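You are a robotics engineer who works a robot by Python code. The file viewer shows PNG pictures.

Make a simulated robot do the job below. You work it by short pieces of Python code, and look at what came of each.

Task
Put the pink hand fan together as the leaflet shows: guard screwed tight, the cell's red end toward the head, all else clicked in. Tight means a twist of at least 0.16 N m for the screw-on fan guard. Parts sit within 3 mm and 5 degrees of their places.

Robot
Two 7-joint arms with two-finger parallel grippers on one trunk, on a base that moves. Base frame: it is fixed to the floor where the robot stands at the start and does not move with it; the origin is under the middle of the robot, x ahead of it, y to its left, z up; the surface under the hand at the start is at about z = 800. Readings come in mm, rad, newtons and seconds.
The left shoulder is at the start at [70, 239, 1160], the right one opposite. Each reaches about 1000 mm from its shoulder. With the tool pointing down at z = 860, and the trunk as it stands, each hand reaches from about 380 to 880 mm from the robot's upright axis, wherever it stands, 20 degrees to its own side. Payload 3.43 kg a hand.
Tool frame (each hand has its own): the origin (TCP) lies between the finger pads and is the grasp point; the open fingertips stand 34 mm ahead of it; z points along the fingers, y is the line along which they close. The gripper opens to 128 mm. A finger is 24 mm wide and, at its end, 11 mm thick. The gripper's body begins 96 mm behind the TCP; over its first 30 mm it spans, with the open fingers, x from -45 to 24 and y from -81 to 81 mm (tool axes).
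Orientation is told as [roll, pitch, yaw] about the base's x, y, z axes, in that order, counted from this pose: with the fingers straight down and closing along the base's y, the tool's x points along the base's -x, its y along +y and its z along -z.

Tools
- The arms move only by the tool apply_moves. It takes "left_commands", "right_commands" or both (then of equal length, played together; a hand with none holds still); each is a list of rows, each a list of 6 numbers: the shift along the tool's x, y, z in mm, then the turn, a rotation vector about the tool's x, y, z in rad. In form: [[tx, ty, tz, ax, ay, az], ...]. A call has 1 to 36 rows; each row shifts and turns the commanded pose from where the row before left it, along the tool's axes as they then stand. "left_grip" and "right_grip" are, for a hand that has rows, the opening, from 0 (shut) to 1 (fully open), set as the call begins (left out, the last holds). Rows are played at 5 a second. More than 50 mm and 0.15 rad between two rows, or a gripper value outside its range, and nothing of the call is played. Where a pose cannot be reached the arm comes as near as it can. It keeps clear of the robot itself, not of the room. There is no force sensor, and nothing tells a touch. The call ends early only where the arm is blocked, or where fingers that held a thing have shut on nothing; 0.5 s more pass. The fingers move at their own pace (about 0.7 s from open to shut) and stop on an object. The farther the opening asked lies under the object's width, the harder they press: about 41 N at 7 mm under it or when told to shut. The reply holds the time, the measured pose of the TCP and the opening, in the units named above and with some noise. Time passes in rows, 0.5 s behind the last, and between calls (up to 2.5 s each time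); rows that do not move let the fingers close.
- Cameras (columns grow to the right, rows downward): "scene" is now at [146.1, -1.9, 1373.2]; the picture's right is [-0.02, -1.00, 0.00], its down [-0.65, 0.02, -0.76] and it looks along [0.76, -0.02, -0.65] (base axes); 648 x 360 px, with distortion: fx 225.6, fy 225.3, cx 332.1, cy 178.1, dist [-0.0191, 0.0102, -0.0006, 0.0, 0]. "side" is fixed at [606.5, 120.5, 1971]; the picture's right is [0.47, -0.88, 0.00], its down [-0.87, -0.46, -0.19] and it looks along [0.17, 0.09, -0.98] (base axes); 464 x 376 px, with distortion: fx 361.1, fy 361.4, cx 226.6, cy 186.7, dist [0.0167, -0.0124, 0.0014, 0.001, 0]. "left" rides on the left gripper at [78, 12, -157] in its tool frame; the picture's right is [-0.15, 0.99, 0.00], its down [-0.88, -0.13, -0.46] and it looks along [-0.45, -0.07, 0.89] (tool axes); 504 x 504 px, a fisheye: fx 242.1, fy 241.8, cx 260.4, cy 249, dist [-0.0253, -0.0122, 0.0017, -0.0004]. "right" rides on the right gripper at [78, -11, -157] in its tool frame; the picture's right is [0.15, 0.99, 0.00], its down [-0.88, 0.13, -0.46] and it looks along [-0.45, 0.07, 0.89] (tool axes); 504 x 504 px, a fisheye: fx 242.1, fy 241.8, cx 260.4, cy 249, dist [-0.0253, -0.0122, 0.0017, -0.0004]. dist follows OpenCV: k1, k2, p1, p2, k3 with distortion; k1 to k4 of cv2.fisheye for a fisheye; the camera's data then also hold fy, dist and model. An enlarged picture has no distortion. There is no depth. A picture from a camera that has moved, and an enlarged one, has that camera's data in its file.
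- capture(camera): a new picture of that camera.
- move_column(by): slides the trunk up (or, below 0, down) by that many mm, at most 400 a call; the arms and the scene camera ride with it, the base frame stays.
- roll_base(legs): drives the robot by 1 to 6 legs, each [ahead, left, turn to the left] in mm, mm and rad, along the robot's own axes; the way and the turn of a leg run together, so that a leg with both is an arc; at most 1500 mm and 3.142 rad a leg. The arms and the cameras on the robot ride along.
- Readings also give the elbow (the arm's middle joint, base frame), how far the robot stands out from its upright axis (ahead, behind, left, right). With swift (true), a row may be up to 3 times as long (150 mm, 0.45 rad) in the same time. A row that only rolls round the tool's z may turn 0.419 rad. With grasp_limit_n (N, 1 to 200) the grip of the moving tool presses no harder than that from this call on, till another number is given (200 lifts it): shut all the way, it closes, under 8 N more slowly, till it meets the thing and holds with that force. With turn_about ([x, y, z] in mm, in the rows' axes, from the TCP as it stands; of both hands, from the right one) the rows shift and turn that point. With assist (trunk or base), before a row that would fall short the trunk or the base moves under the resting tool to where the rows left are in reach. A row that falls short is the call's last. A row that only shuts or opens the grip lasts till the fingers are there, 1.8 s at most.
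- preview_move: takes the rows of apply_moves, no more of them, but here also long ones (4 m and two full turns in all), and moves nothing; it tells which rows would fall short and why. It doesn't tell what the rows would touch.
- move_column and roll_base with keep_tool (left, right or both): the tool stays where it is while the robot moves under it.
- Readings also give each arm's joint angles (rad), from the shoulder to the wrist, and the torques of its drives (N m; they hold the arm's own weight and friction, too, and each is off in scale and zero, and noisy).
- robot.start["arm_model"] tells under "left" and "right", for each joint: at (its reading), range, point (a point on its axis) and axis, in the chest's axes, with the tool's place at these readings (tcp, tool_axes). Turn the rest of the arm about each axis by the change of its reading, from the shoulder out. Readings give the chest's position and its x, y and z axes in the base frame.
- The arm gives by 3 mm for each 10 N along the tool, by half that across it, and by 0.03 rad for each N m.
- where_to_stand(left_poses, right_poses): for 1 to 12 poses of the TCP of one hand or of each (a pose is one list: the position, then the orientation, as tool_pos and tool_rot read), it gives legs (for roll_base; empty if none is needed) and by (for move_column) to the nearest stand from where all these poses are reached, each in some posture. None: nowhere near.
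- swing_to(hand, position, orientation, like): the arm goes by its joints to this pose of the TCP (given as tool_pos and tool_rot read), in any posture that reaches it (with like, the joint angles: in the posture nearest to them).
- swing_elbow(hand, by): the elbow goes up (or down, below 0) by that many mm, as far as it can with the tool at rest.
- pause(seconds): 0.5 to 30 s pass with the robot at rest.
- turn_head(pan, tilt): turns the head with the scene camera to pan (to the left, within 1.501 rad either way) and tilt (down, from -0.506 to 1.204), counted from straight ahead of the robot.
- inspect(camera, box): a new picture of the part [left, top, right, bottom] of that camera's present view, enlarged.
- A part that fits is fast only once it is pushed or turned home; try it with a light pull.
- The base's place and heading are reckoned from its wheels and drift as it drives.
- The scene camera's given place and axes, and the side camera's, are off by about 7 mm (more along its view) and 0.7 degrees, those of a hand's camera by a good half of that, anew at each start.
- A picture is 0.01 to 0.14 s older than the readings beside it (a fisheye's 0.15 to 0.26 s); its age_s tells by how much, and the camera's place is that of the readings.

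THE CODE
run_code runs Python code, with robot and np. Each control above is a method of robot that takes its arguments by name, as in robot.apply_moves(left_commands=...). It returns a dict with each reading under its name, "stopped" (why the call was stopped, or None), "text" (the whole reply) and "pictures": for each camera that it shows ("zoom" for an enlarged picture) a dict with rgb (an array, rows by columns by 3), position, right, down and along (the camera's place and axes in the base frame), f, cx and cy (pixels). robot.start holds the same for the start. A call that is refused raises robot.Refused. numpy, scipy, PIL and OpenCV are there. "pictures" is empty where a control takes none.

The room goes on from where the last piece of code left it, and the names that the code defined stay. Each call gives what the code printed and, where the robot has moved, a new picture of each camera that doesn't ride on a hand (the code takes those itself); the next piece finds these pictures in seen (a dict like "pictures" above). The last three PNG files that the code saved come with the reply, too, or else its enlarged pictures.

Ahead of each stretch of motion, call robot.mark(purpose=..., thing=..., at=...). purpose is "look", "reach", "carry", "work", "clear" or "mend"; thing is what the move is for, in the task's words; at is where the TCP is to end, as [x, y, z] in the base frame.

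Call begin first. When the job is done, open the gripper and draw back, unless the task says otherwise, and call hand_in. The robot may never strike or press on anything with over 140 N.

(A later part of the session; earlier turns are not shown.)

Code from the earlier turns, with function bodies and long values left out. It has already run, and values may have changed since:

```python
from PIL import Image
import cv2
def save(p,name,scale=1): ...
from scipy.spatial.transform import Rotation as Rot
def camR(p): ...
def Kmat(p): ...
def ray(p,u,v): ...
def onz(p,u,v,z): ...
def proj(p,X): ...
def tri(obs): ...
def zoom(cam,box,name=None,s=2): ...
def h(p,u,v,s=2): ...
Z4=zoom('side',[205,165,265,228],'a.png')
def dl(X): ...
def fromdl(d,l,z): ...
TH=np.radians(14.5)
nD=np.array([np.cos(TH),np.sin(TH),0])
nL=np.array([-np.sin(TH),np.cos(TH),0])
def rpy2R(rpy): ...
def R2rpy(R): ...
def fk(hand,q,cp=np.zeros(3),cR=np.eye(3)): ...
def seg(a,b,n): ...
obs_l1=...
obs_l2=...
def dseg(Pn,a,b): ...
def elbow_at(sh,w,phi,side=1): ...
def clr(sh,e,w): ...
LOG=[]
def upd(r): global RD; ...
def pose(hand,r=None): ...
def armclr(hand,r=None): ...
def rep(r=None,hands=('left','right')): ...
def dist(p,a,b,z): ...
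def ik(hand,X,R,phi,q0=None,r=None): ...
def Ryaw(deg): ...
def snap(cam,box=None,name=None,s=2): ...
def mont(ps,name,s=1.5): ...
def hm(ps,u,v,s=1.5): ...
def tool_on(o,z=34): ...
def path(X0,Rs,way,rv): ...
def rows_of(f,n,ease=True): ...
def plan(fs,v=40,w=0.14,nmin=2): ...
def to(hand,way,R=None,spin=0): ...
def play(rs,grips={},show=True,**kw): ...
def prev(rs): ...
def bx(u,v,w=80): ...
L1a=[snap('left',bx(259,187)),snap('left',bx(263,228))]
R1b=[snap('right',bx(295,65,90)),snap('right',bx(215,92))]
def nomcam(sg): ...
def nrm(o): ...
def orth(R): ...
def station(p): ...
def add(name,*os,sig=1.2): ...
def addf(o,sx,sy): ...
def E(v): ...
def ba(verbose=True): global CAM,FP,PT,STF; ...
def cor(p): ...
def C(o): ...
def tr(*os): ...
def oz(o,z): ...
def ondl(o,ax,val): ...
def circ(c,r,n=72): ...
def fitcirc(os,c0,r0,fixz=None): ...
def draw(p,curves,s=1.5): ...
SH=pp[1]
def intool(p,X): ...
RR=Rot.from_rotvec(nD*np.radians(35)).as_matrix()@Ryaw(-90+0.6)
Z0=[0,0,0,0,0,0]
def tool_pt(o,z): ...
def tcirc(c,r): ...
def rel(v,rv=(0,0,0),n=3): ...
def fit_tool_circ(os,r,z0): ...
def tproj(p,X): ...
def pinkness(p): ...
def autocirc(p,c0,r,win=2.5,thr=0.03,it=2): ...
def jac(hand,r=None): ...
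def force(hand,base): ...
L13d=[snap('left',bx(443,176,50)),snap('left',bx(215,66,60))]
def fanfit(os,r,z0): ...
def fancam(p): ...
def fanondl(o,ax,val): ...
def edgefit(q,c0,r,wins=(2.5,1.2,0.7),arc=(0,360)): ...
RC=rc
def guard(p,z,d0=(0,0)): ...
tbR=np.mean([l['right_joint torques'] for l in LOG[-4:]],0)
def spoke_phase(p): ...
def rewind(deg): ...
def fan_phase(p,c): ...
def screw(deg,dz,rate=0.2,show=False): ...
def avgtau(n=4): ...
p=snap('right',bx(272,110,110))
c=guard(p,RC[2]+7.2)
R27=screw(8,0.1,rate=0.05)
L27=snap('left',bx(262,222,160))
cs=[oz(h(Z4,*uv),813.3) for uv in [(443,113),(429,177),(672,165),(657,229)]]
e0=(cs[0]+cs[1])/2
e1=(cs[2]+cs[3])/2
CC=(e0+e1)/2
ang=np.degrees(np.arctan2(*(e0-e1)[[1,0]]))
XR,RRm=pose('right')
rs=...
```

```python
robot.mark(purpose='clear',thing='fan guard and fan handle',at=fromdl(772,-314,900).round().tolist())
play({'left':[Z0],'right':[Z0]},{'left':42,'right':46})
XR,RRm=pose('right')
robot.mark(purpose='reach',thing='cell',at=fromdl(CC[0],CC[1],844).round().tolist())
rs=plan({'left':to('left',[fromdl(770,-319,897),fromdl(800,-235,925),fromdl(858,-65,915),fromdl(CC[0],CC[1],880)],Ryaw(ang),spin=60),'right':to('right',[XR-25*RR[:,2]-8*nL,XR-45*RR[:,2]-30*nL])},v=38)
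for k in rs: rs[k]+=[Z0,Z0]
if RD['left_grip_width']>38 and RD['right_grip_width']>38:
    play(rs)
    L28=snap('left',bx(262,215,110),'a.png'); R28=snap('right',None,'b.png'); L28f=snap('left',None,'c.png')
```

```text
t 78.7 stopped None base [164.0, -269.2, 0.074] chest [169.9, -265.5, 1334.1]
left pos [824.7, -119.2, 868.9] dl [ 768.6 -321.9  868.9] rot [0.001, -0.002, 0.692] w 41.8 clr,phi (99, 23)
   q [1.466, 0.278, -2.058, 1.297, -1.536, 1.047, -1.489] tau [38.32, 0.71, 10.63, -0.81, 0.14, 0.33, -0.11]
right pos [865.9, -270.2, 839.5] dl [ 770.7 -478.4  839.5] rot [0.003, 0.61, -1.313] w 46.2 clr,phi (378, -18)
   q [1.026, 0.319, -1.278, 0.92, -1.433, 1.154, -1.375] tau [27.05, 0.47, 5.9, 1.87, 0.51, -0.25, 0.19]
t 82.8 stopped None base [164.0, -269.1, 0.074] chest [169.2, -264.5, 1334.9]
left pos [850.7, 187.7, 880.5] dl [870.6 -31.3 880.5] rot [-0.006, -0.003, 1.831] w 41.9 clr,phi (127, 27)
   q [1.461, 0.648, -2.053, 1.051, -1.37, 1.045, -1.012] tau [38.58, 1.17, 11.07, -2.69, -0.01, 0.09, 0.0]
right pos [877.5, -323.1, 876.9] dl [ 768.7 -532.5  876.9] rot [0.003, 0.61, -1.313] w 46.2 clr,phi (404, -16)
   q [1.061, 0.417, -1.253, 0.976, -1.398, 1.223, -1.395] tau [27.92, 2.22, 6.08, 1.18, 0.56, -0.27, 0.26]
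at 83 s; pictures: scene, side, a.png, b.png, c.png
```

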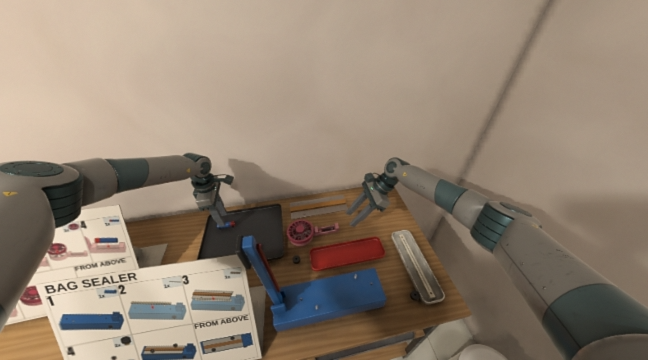

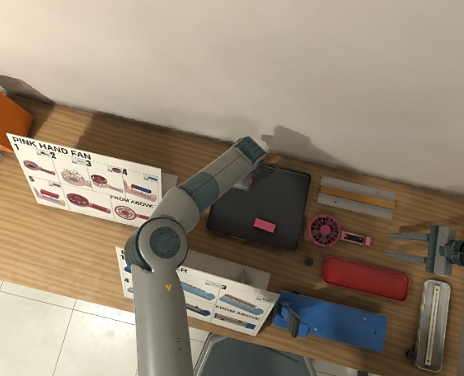

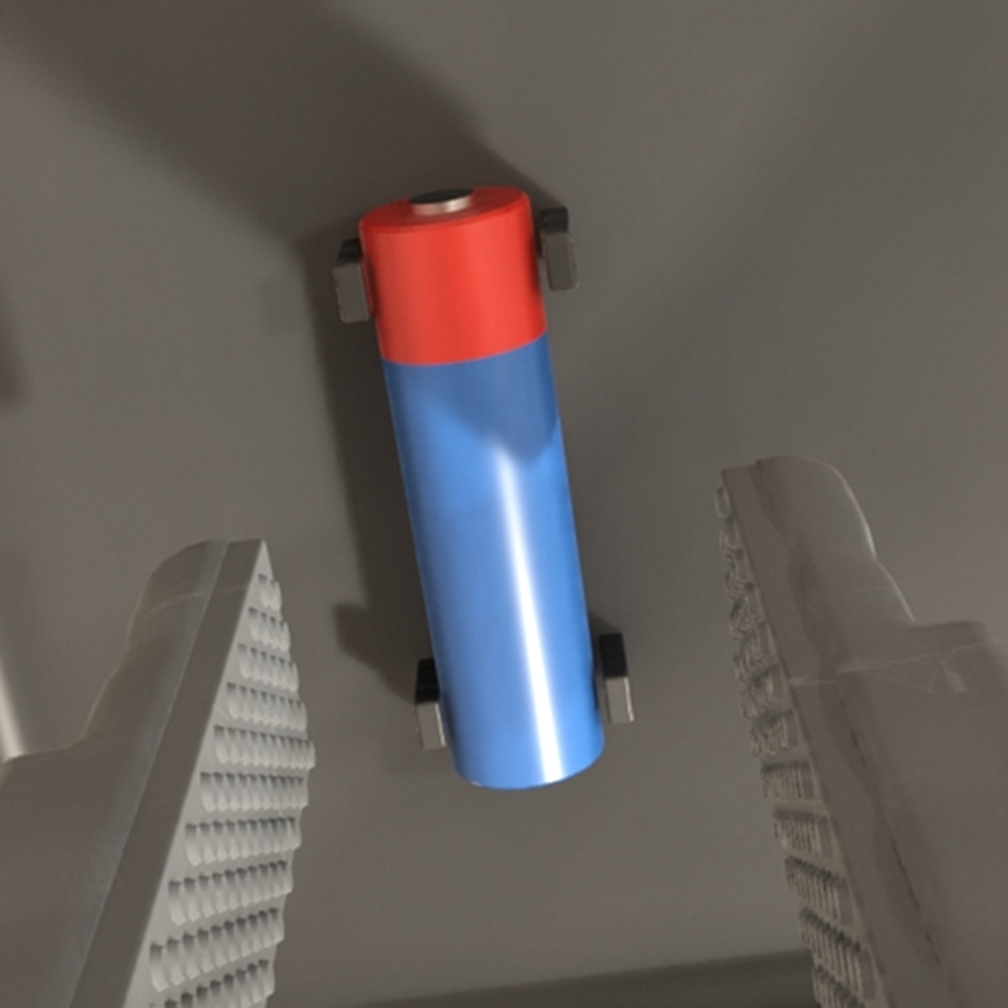

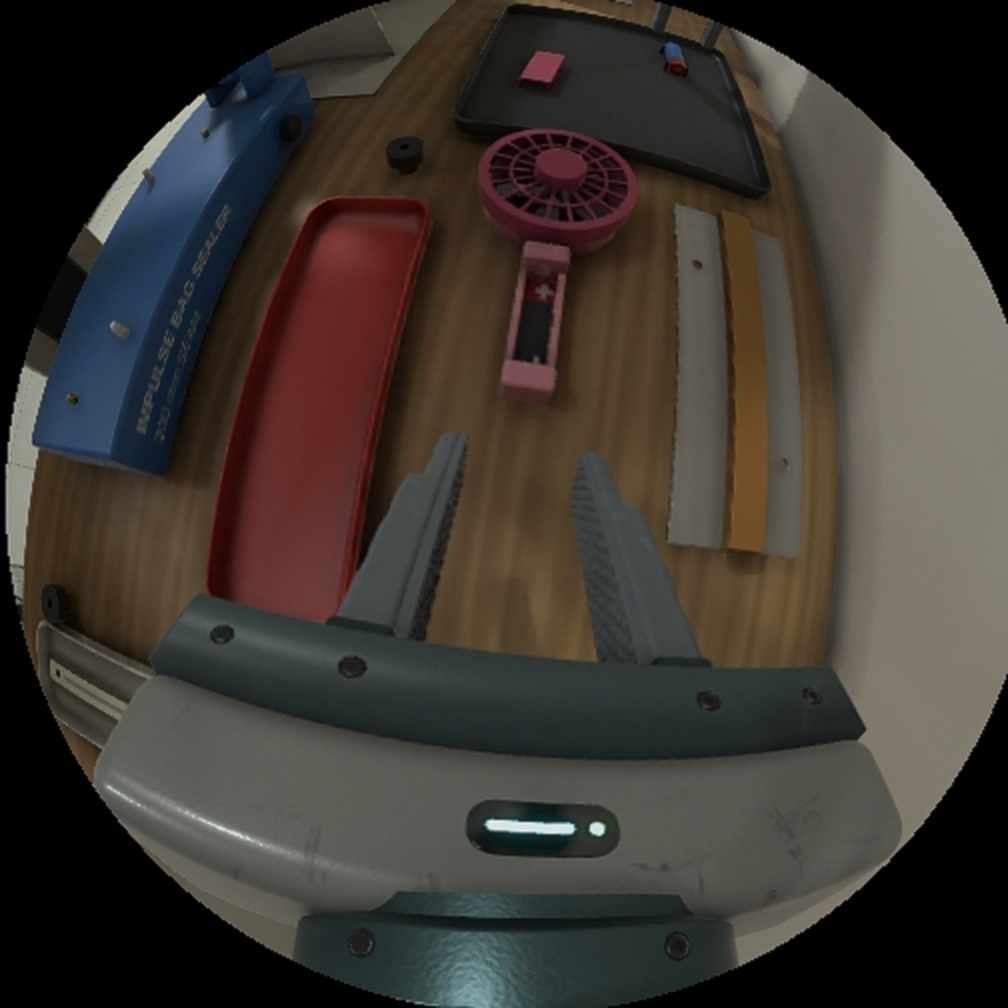

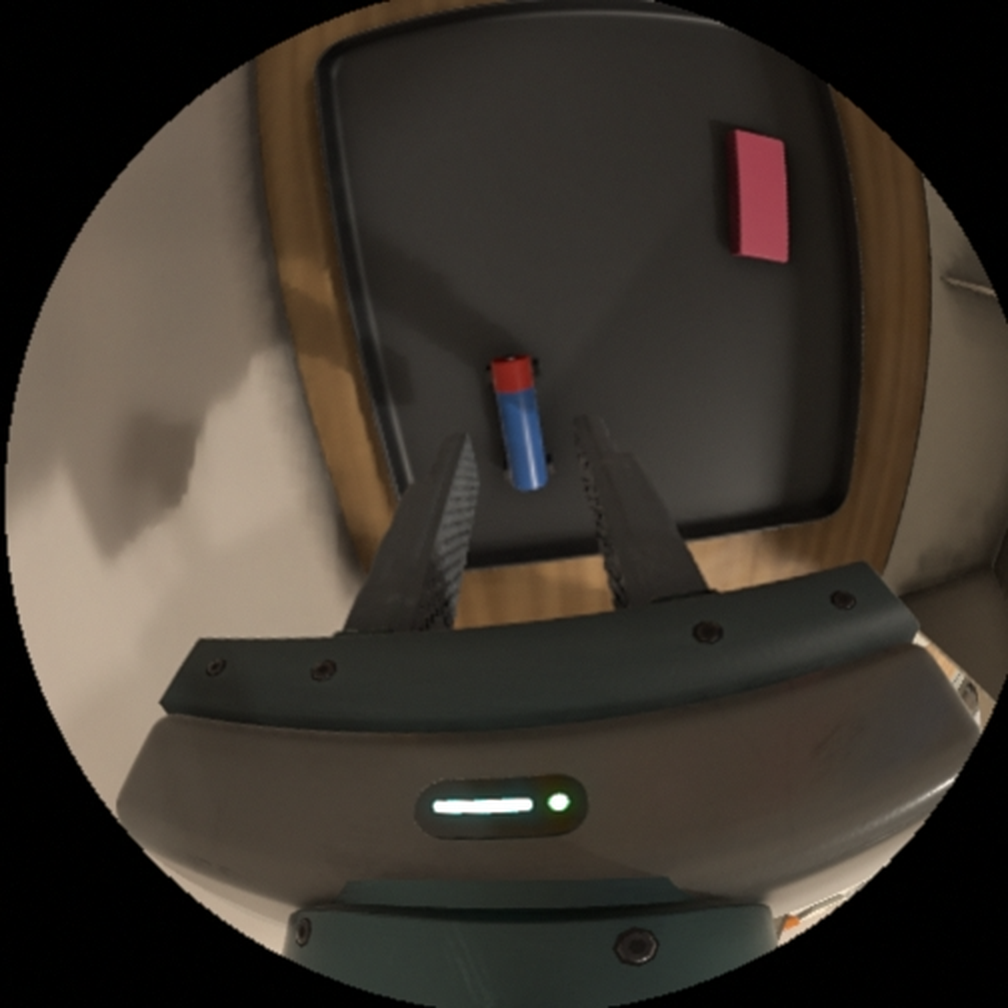

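```python
L28b=[snap('left',bx(380,98,84)),snap('right',bx(267,162,90))]
R28b=[snap('right',bx(360,125,70)),snap('right',bx(370,250,80))]
R28c=[snap('right',bx(203,76,40)),snap('right',bx(305,35,70))]
mont(L28b,'a.png');mont(R28b,'b.png');mont(R28c,'c.png')
```

```text
at 83 s; pictures: a.png, b.png, c.png
```

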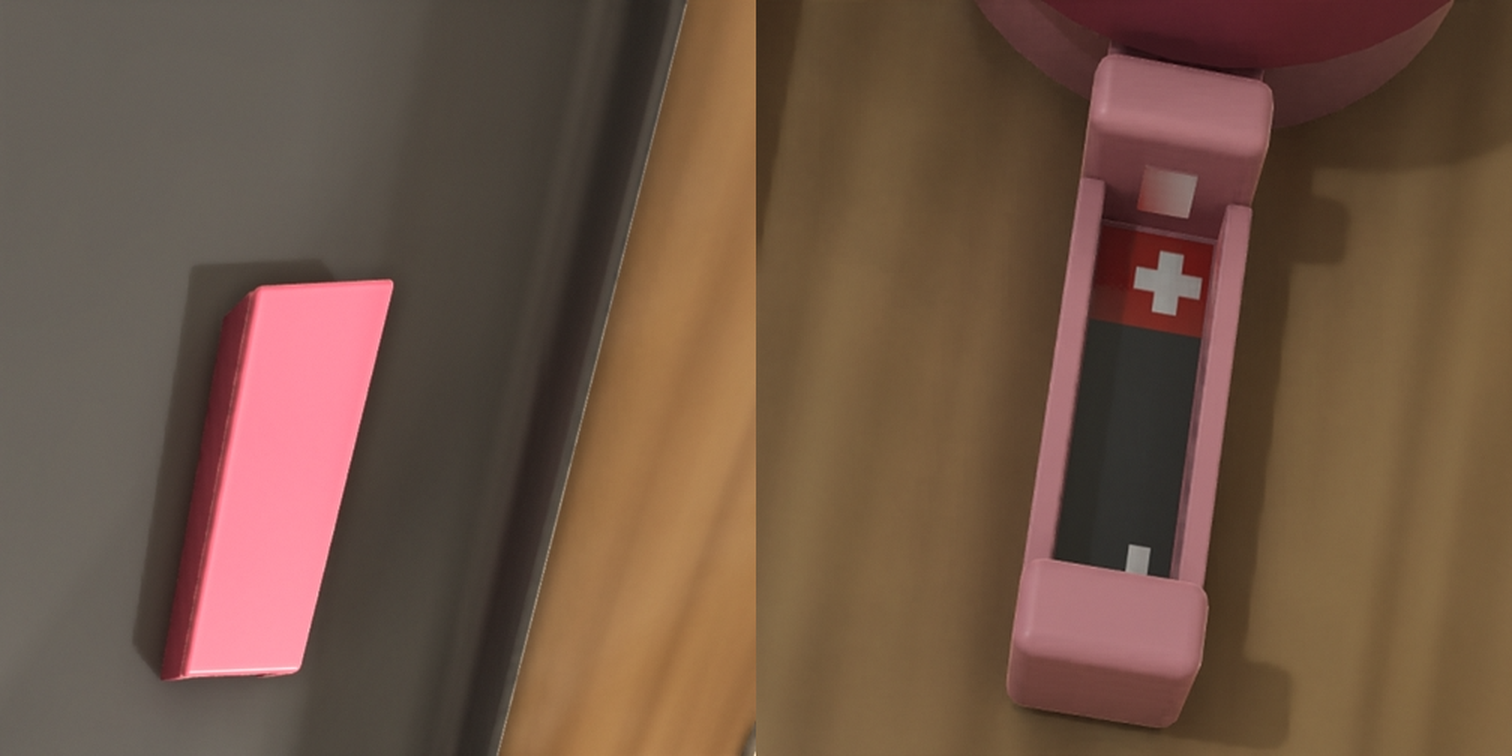

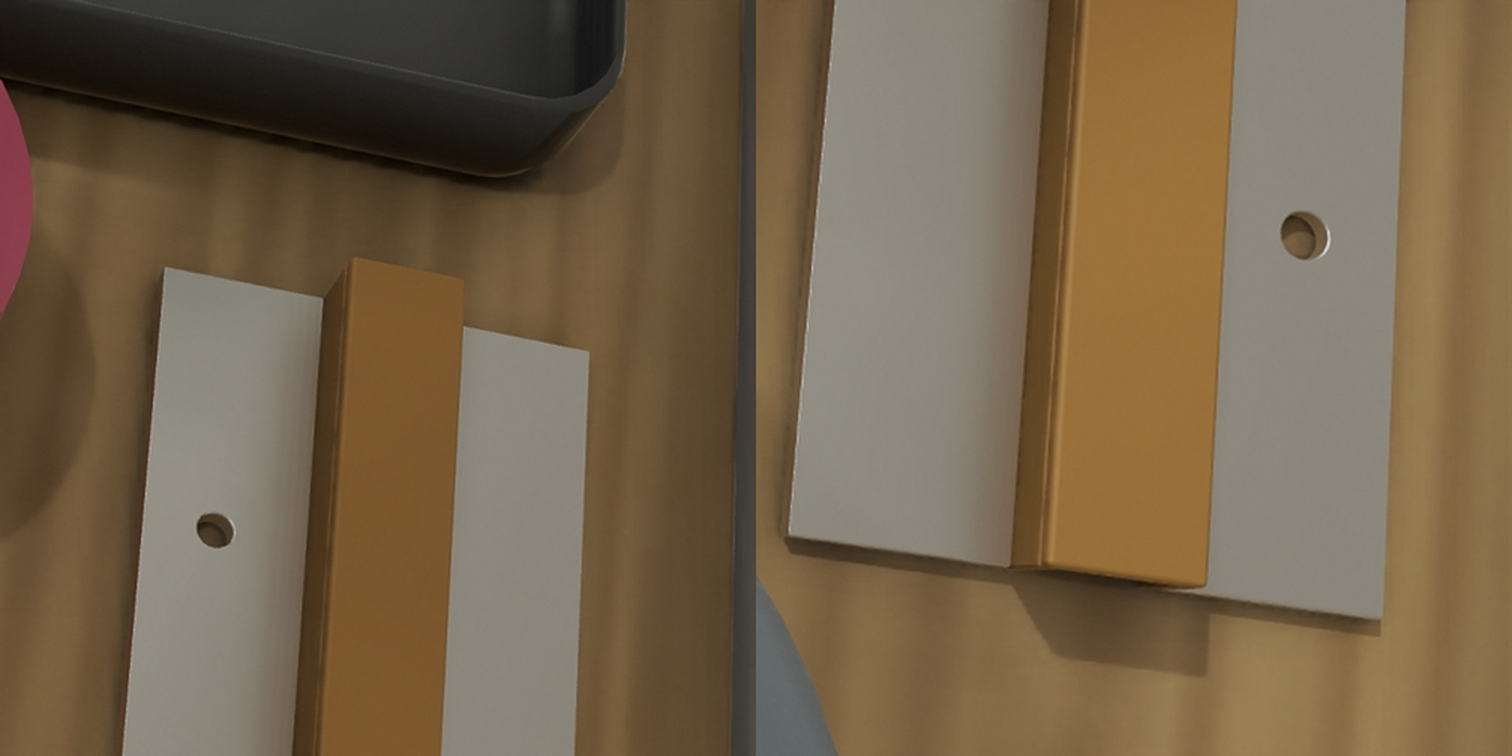

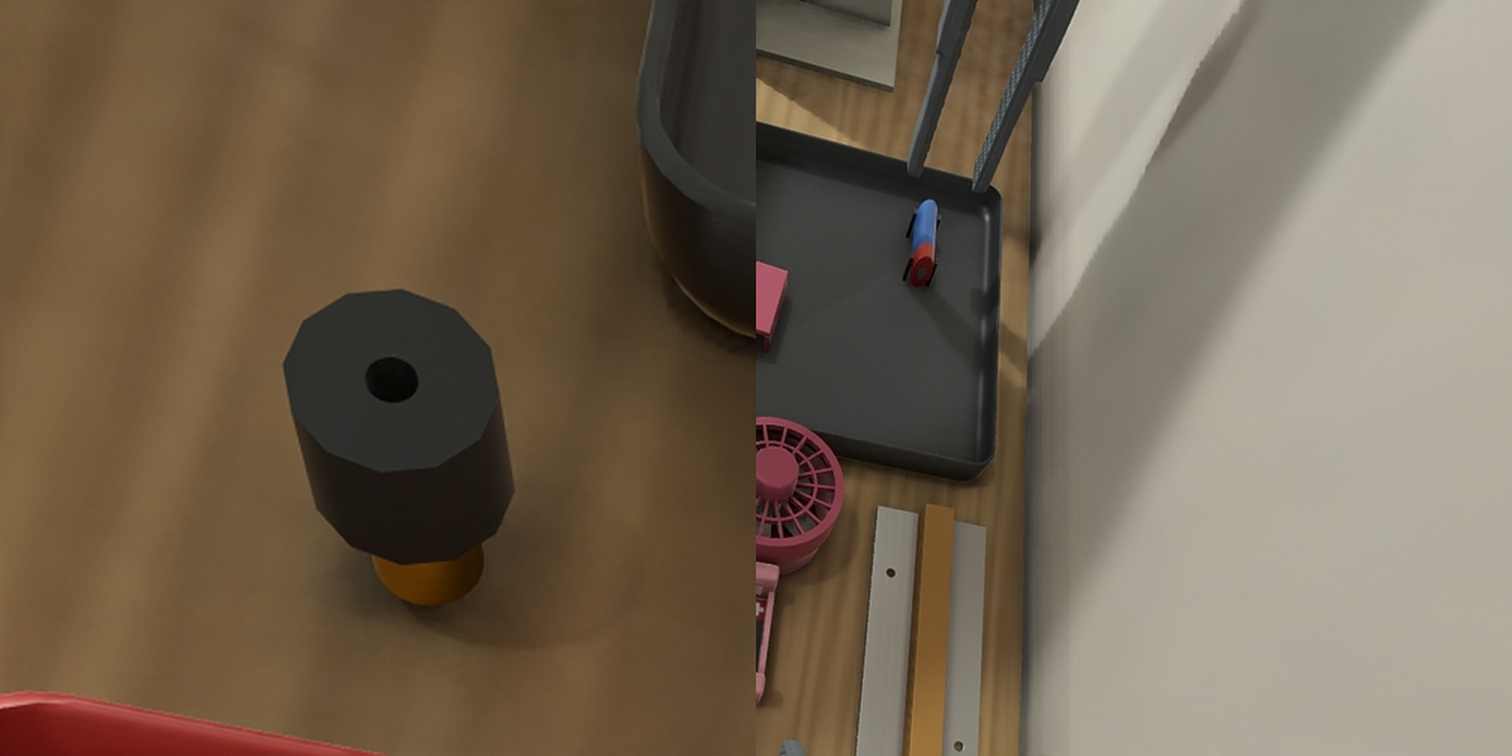

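```python
add('cov_fr',hm(L28b,255,286),sig=3);add('cov_nr',hm(L28b,394,279),sig=3);add('cov_fl',hm(L28b,187,675),sig=3);add('cov_nl',hm(L28b,300,673),sig=3)
add('cellnub',h(L28,441,196),sig=2)
add('hole1',hm(R28b,215,530));add('pl_c1',hm(R28b,164,267));add('pl_c4',hm(R28b,589,352));add('hole2',hm(R28b,1305,235));add('pl_c2',hm(R28b,788,535));add('pl_c3',hm(R28b,1382,618));add('nut',hm(R28c,391,379))
ba(False)
nv=intool(L28,PT['cellnub']); print(dl(PT['cellnub']),nv, R2rpy(STF[station(L28)][1]))
zc=nv[2]
for uv in [(359,220),(531,196),(384,358),(548,332),(455,768),(605,745)]: print(tool_pt(h(L28,*uv),zc))
print('top red',tool_pt(h(L28,440,222),zc-9),'top blue',tool_pt(h(L28,522,790),zc-9),'nub',tool_pt(h(L28,441,196),zc))
for uv in [(1083,177),(1106,181),(1228,204),(1252,207),(1026,560),(1052,556),(1178,578),(1204,580)]: print(oz(hm(L28b,*uv),813))
print('plus',oz(hm(L28b,1168,283),804.3),'plate',ondl(hm(L28b,1168,192),1,-387.5),'end top edge',oz(hm(L28b,1120,570),825))
for n in ('cov_fl','cov_fr','cov_nl','cov_nr'): print(n,dl(PT[n]))
def tdraw(p,curves,s=2):
    im=np.array(Image.fromarray(p['rgb']).resize((int(504*s),int(504*s)),Image.LANCZOS))
    for i,c in enumerate(curves):
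        uv=(tproj(p,np.array(c,float))+.5)*s-.5; cv2.polylines(im,[np.round(uv*16).astype(np.int32)],False,[(0,255,0),(0,255,255),(255,255,0)][i%3],1,cv2.LINE_AA,4)
    return im
def xcirc(x,y,z,r): a=np.linspace(0,2*np.pi,50); return np.stack([x+0*a,y+r*np.cos(a),z+r*np.sin(a)],1)
save(tdraw(L28,[xcirc(nv[0]-1,nv[1],zc,9),xcirc(nv[0]-65,nv[1],zc,9),xcirc(nv[0],nv[1],zc,3.3)]),'a.png')
```

```text
rms 0.32 0.69 pad [11.766  0.842 33.935]
left [  72.97     9.719 -153.192] +- [0.473 0.328 0.58 ] rot [ 0.001 -0.005  0.007] +- [0.002 0.001 0.001]
right [  80.996  -12.232 -153.973] +- [0.438 0.405 0.612] rot [ 0.004  0.001 -0.01 ] +- [0.002 0.002 0.001]
[872.23  -64.344 812.762] [34.167 -1.565 67.911] [-0.006 -0.003  1.831]
[ 33.242 -10.553  67.911]
[32.871  7.572 67.911]
[ 18.525 -10.557  67.911]
[18.568  7.302 67.911]
[-30.983 -10.956  67.911]
[-30.75    7.001  67.911]
top red [33.407 -1.733 58.911] top blue [-30.686  -2.999  58.911] nub [34.321 -1.678 67.911]
[ 755.5 -386.8  813. ]
[ 759.1 -386.8  813. ]
[ 778.2 -386.9  813. ]
[ 781.9 -386.7  813. ]
[ 755.4 -449.5  813. ]
[ 759.1 -448.2  813. ]
[ 778.1 -448.3  813. ]
[ 782. -448.  813.]
plus [ 771.1 -396.   804.3] plate [ 768.7 -387.5  814.1] end top edge [ 768.7 -454.   825. ]
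cov_fl [ 758.223 -104.382  816.541]
cov_fr [ 750.986 -169.552  816.946]
cov_nl [ 731.79  -101.117  815.712]
cov_nr [ 724.542 -166.591  816.733]
at 83 s; pictures: a.png
```

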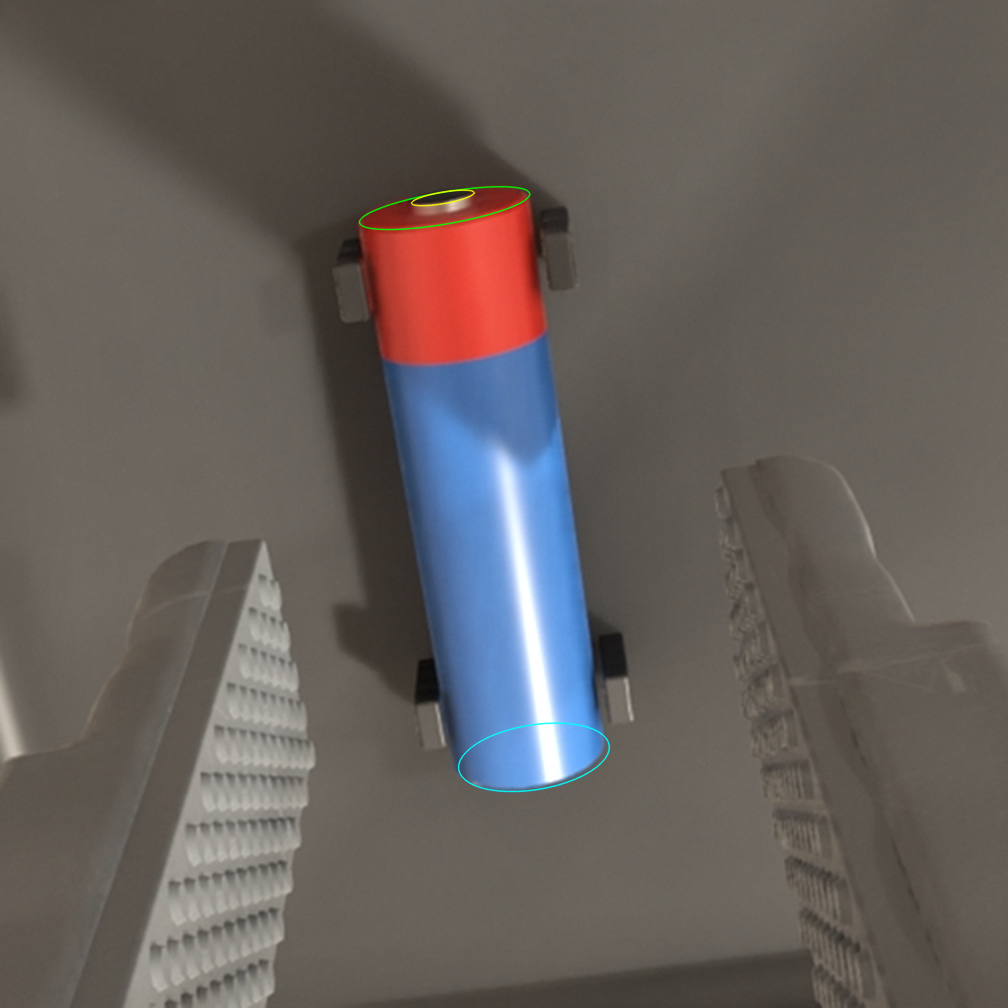

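```python
Xs,Rs=STF[station(L28)]
rv=Rot.from_matrix(Rs.T@Ryaw(np.degrees(R2rpy(Rs)[2]-TH)-0.4)).as_rotvec(); rv[:2]*=0.6; print(rv)
play({'left':rel([1.7,-1.75,37],rv,n=4)+[Z0,Z0]})
L29=snap('left',bx(262,222,120)); save(tdraw(L29,[xcirc(31.5,0,31,9),xcirc(-32.5,0,31,9)]),'a.png')
```

```text
[-0.004  0.002  0.007]
t 84.1 stopped None base [164.0, -269.1, 0.074] chest [169.3, -264.5, 1334.9]
left pos [852.8, 186.5, 844.2] dl [872.3 -33.  844.2] rot [0.0, 0.001, 1.823] w 41.9 clr,phi (100, 27)
   q [1.384, 0.602, -2.032, 0.944, -1.353, 1.019, -1.075] tau [37.43, 2.74, 9.48, -3.14, -0.04, -0.03, 0.01]
at 84 s; pictures: scene, side, a.png
```

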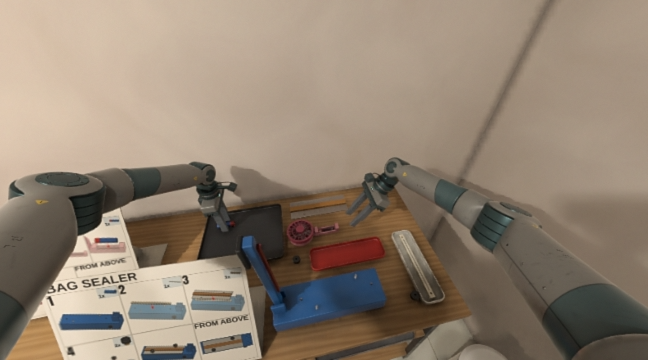

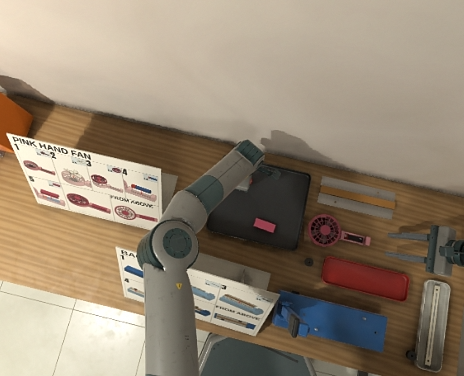

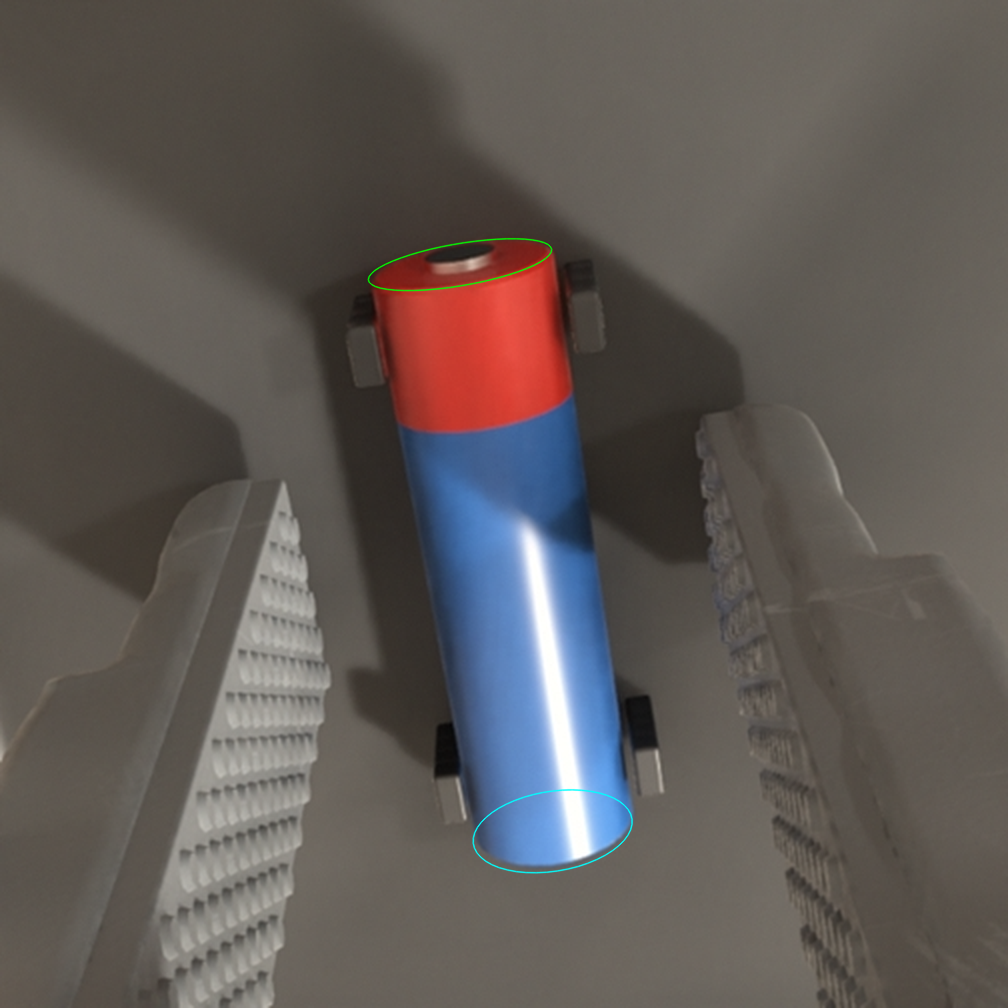

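```python
obs_arm=np.concatenate([seg(fromdl(507.5+a,b,1179),fromdl(507.5+a,b,860),25) for a in(-15,0,15) for b in(-240,-222,-204)])
OBS=np.concatenate([obs_arm,obs_l1,obs_l2])
for z in (1080,1121):
    w=fromdl(769,-420,z); print(z,[round(clr(SH,elbow_at(SH,w,np.radians(p)),w)) for p in (0,10,20,30,40)])
play({'left':[Z0]},{'left':0})
L30=snap('left',bx(262,222,120))
robot.mark(purpose='carry',thing='cell into the handle, red end toward the head',at=fromdl(768.7,-420,848).round().tolist())
rs=plan({'left':to('left',[fromdl(871,-35,872),fromdl(850,-80,915),fromdl(800,-230,935),fromdl(772,-385,925),fromdl(768.7,-419.9,888)],Ryaw(270),spin=180)},w=0.148)
rs['left']+=[Z0,Z0]
if 14<RD['left_grip_width']<19.5 and prev(rs):
    play(rs)
    L31=snap('left',bx(262,222,120)); R31=snap('right',bx(267,150,110)); save(tdraw(L31,[xcirc(31.5,0,31,9),xcirc(-32.5,0,31,9)]),'a.png'); save(R31,'b.png',2)
```

```text
1080 [13, 20, 29, 39, 48]
1121 [33, 44, 55, 67, 78]
t 85.5 stopped None base [164.0, -269.2, 0.074] chest [169.3, -264.5, 1334.9]
left pos [852.7, 186.5, 843.9] dl [872.2 -32.9 843.9] rot [0.005, 0.002, 1.826] w 16.7 clr,phi (99, 27)
   q [1.381, 0.6, -2.028, 0.937, -1.347, 1.026, -1.084] tau [38.22, 2.1, 10.26, -3.48, 0.03, -0.02, -0.09]
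every row is in reach
t 92.6 stopped None base [164.0, -269.2, 0.074] chest [170.0, -265.3, 1335.3]
left pos [848.7, -212.7, 886.2] dl [ 768.4 -418.4  886.2] rot [0.007, 0.006, -1.317] w 16.7 clr,phi (77, 33)
   q [1.539, 0.023, -2.21, 1.098, -1.288, 0.991, 2.751] tau [39.94, -0.65, 10.14, -3.48, -0.02, 0.01, -0.04]
at 93 s; pictures: scene, side, a.png, b.png
```

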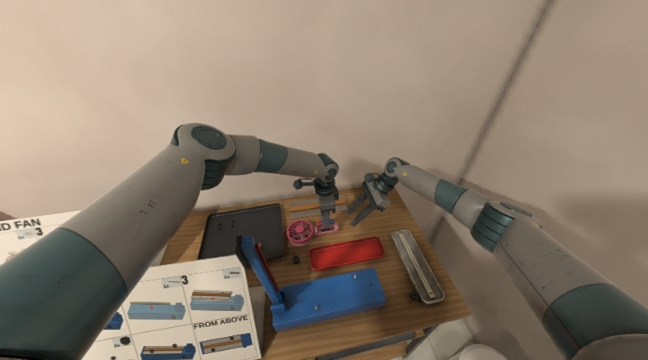

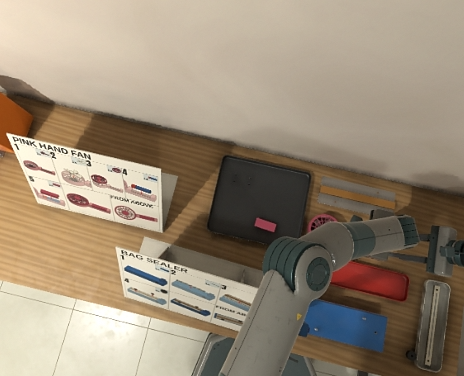

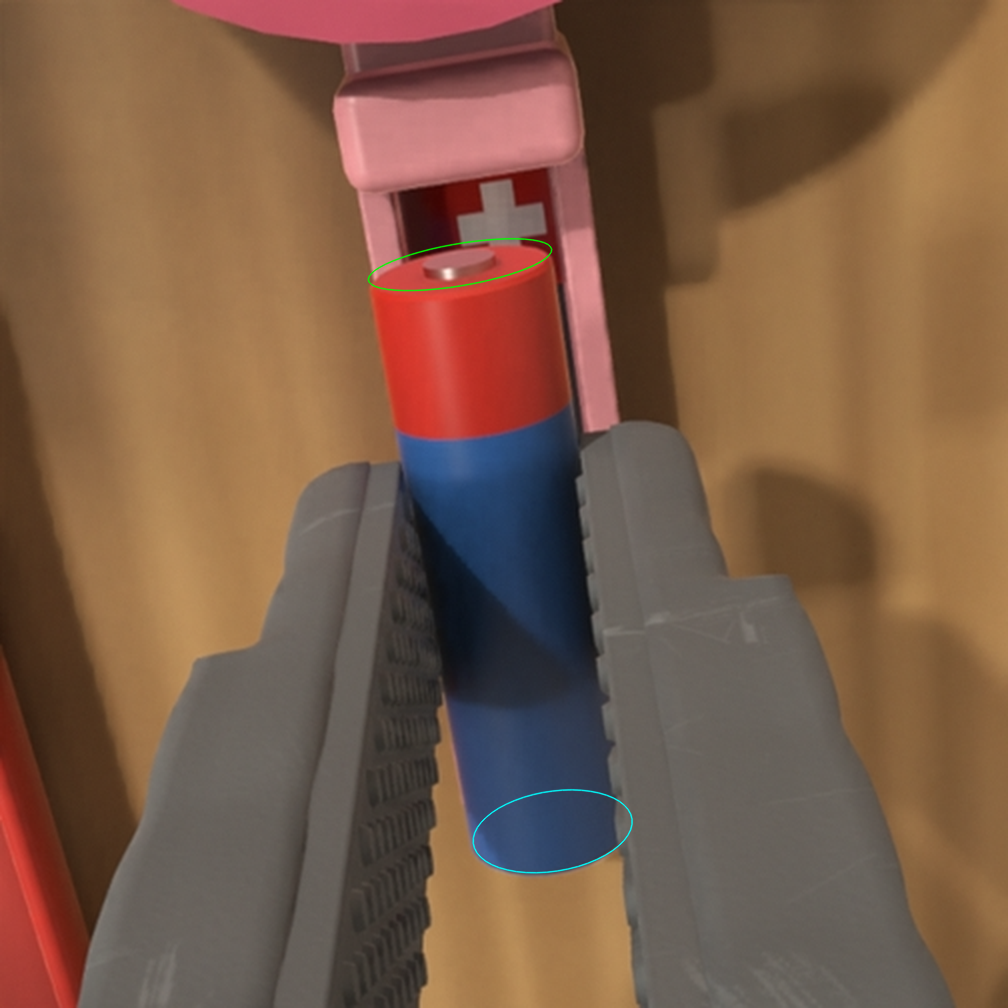

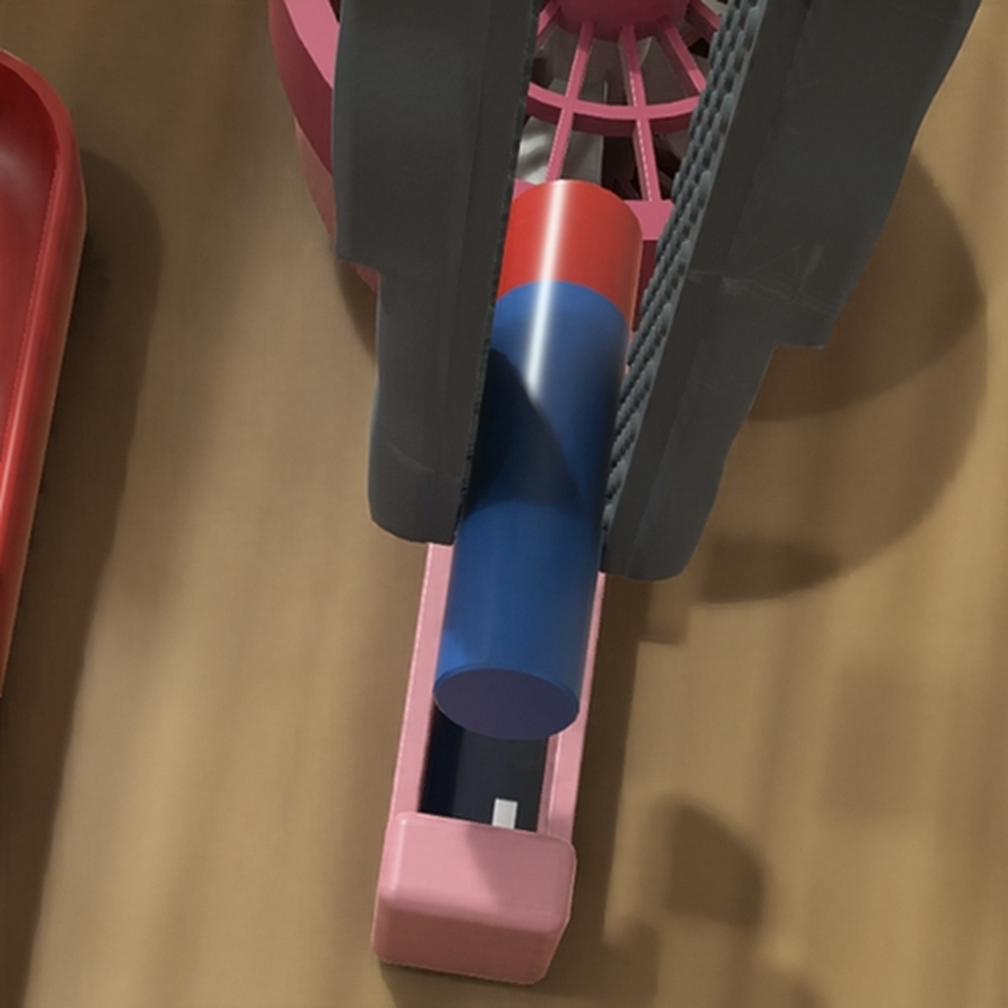

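```python
def around(cam,X,w):
    p=snap(cam); uv=proj(cor(p),X)[0]; return snap(cam,bx(int(uv[0]),int(uv[1]),w))
L31b=[around('left',PT['nut'],50),around('left',(PT['hole1']+PT['pl_c1'])/2+15*nD,84)]
R31b=[snap('right',bx(360,125,70)),snap('right',bx(370,250,80))]
L31c=[snap('left',bx(256,185,50)),snap('right',bx(265,180,50))]
mont(L31b,'a.png');mont(R31b,'b.png');mont(L31c,'c.png')
```

```text
at 93 s; pictures: a.png, b.png, c.png
```

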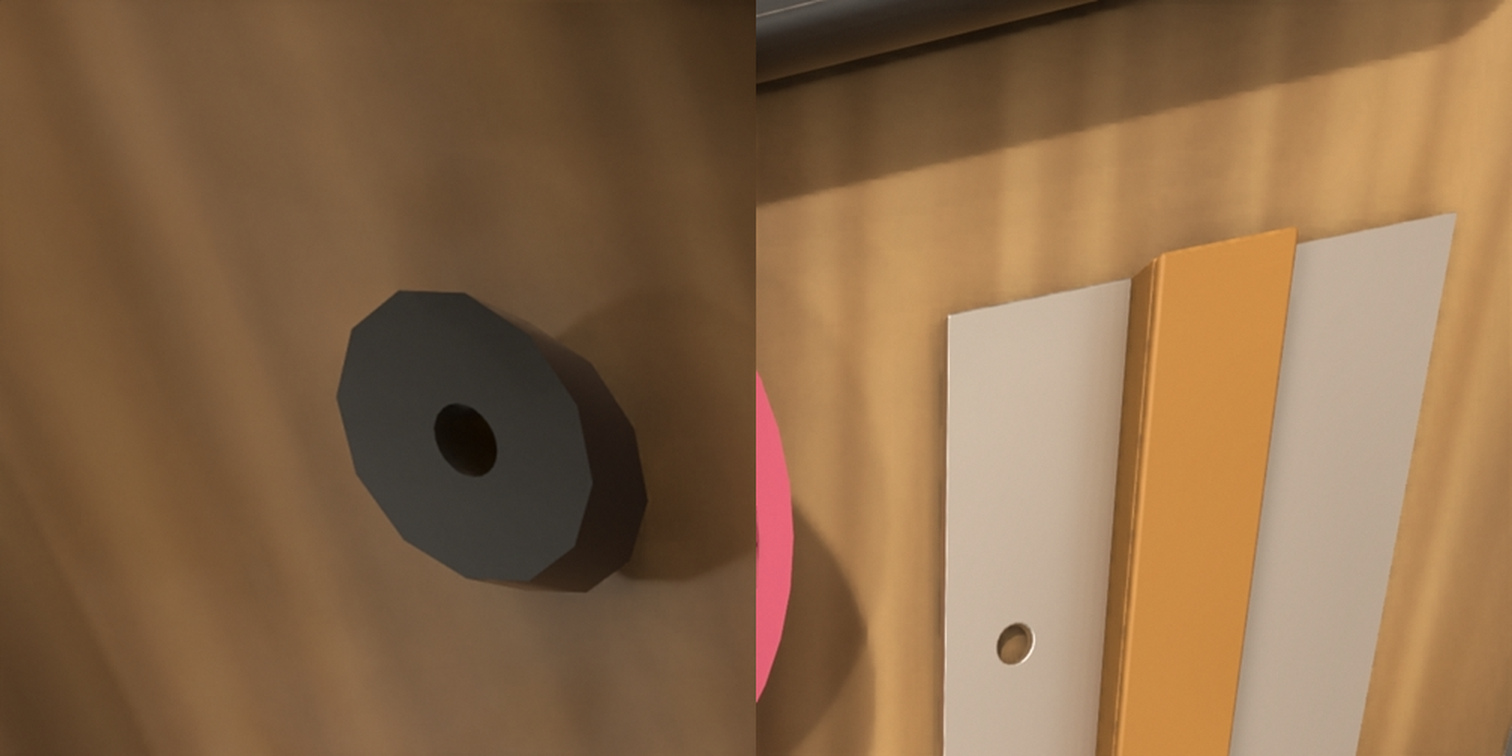

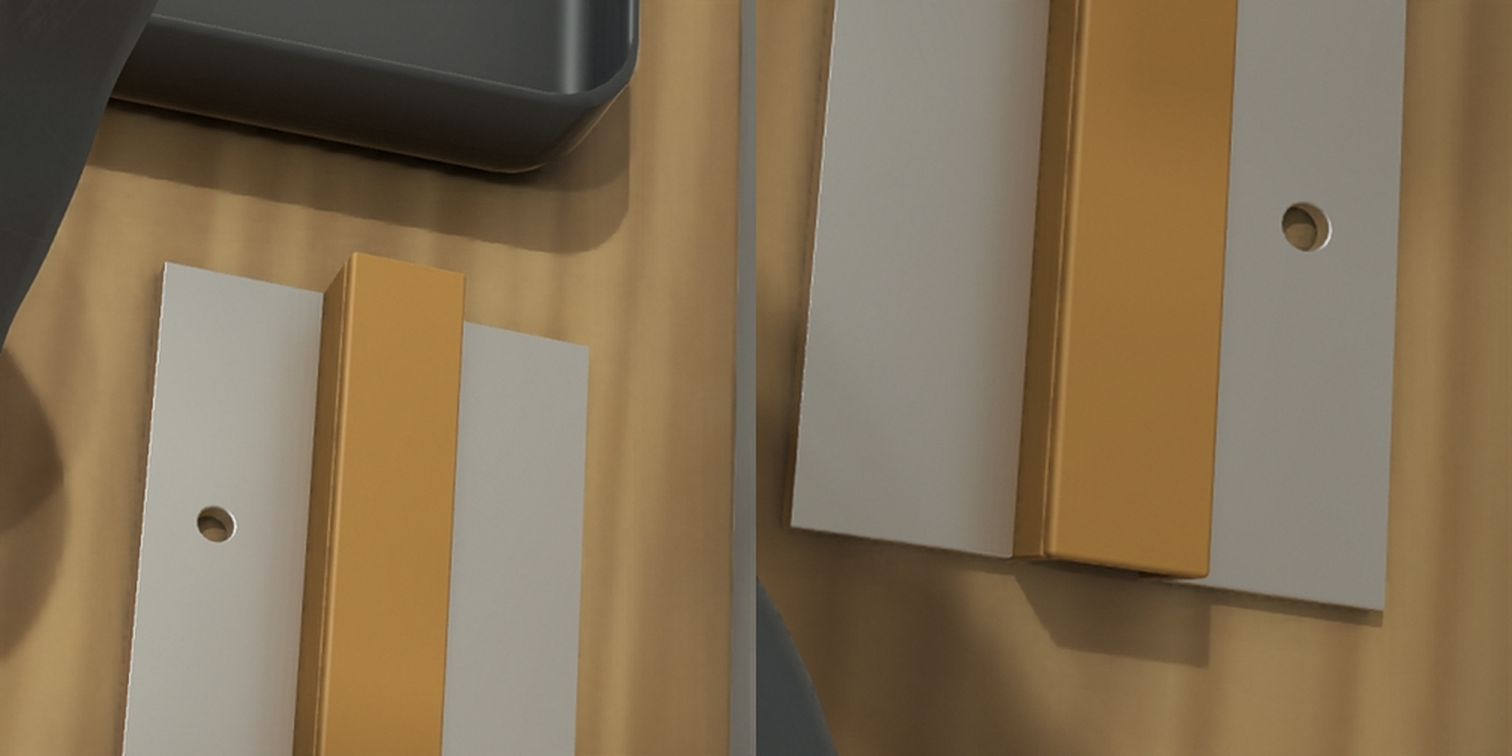

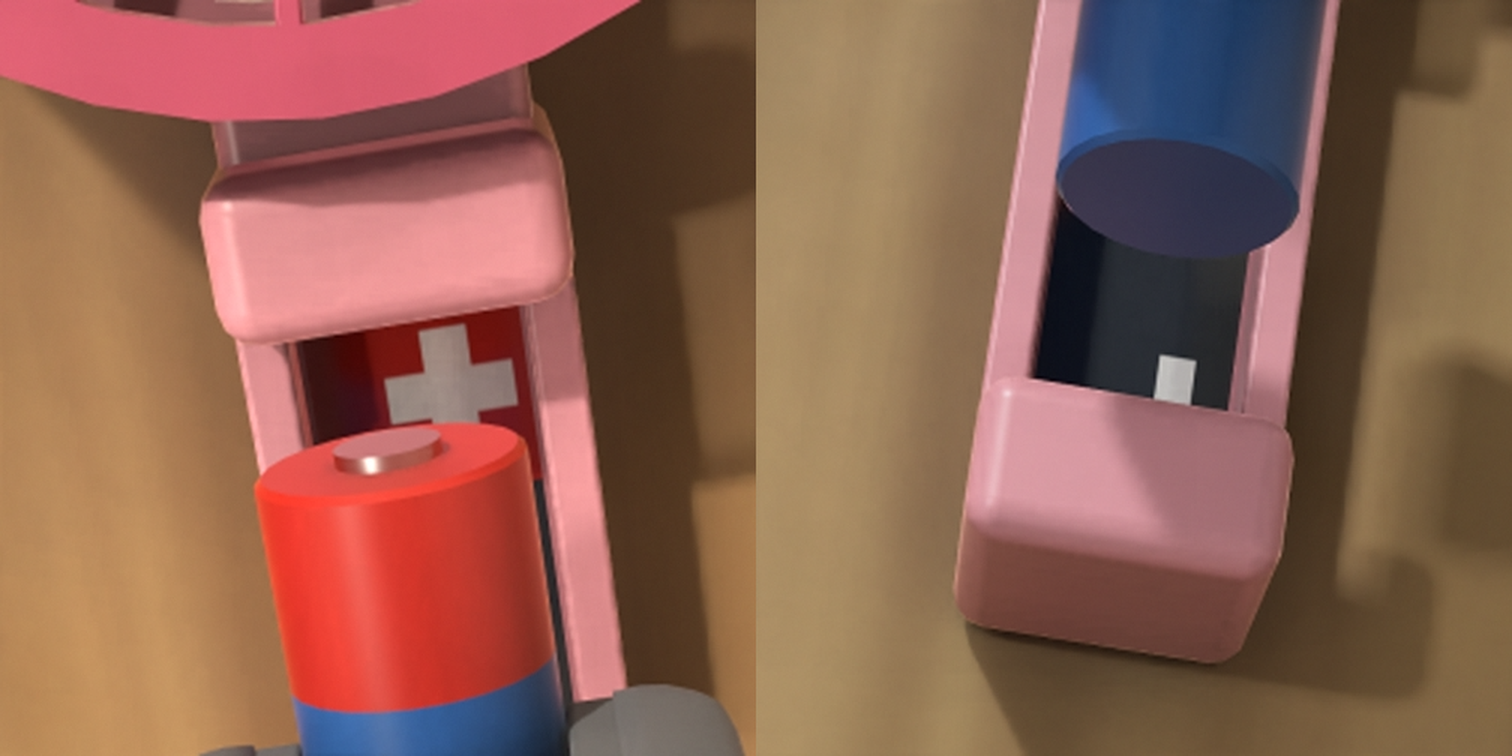

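```python
add('nut',hm(L31b,465,440)); add('hole1',hm(L31b,1016,644)); add('pl_c1',hm(L31b,947,315)); add('pl_c4',hm(L31b,1456,211))
add('hole1',hm(R31b,216,524));add('pl_c1',hm(R31b,165,262));add('pl_c4',hm(R31b,589,347));add('hole2',hm(R31b,1307,227));add('pl_c2',hm(R31b,790,525));add('pl_c3',hm(R31b,1384,609))
add('plus4',hm(L28b,1168,283),hm(L31c,451,391)); add('minus4',hm(L28b,1139,546),hm(L31c,1178,357))
ba(False); print(dl(PT['plus4']))
Xs,Rs=STF[station(L31)]; print(dl(Xs),R2rpy(Rs))
bay=[oz(hm(L28b,*uv),813) for uv in [(1083,177),(1106,181),(1228,204),(1252,207),(1026,560),(1052,556),(1178,578),(1204,580)]]; print(np.mean(bay[:4],0),np.mean(bay[4:],0))
for z in (30.5,31,31.5):
    a=tool_pt(hm(L31c,388,444),z); b=tool_pt(h(L31,548,874),z-8.6); W=dl(Xs+Rs@a)
    print(z,'nub tool',a.round(2),'blue end x',b[0].round(2),'nub world',W.round(2),'blue world',dl(Xs+Rs@(a-[65,0,0])).round(2),'by right',oz(hm(L31c,1180,200),dl(Xs+Rs@(a-[65,0,0]))[2]))
print('left view of walls',[oz(hm(L31c,*uv),813) for uv in [(240,350),(286,350),(530,320),(576,320),(578,690),(624,690)]])
print('blk1 edge',oz(hm(L31c,400,324),825.4),'end edge',oz(hm(L31c,1140,396),825.4))
```

```text
rms 0.32 0.7 pad [11.748  0.78  33.998]
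left [  72.804    9.679 -152.87 ] +- [0.453 0.314 0.555] rot [ 0.002 -0.005  0.006] +- [0.002 0.001 0.001]
right [  80.909  -12.266 -153.687] +- [0.429 0.382 0.592] rot [ 0.004  0.002 -0.01 ] +- [0.002 0.002 0.001]
[ 771.405 -395.253  803.221]
[ 767.753 -419.437  886.137] [ 0.005  0.006 -1.317]
[ 768.875 -386.8    813.   ] [ 768.9   -448.325  813.   ]
30.5 nub tool [31.89  0.11 30.5 ] blue end x -32.63 nub world [ 768.01 -387.35  855.84] blue world [ 768.04 -452.35  855.42] by right [ 768.  -452.7  855.4]
31 nub tool [31.78  0.08 31.  ] blue end x -32.93 nub world [ 767.99 -387.46  855.34] blue world [ 768.02 -452.45  854.92] by right [ 768.  -452.4  854.9]
31.5 nub tool [31.67  0.06 31.5 ] blue end x -33.24 nub world [ 767.96 -387.56  854.84] blue world [ 767.99 -452.56  854.42] by right [ 768.  -452.2  854.4]
left view of walls [array([ 755.7, -387.6,  813. ]), array([ 759.3, -388.1,  813. ]), array([ 778.5, -388.8,  813. ]), array([ 782.1, -389.4,  813. ]), array([ 778.3, -419.1,  813. ]), array([ 782.1, -419.7,  813. ])]
blk1 edge [ 768.9 -385.4  825.4] end edge [ 768.6 -454.2  825.4]
at 93 s; pictures: none, as the robot has not moved
```

```python
play({'left':rel(Rs.T@fromdl(0.85,0.15,-18),n=3)+[Z0,Z0]})
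L32=[snap('left',bx(256,185,50)),snap('right',bx(265,180,50))]; mont(L32,'a.png')
```

```text
t 93.6 stopped None base [164.0, -269.2, 0.074] chest [170.1, -265.4, 1335.3]
left pos [848.7, -214.0, 868.7] dl [ 768.1 -419.7  868.7] rot [0.007, 0.006, -1.319] w 16.7 clr,phi (65, 33)
   q [1.506, 0.012, -2.215, 1.058, -1.295, 0.981, 2.733] tau [40.83, -0.62, 10.12, -3.18, -0.05, -0.01, 0.01]
at 94 s; pictures: scene, side, a.png
```

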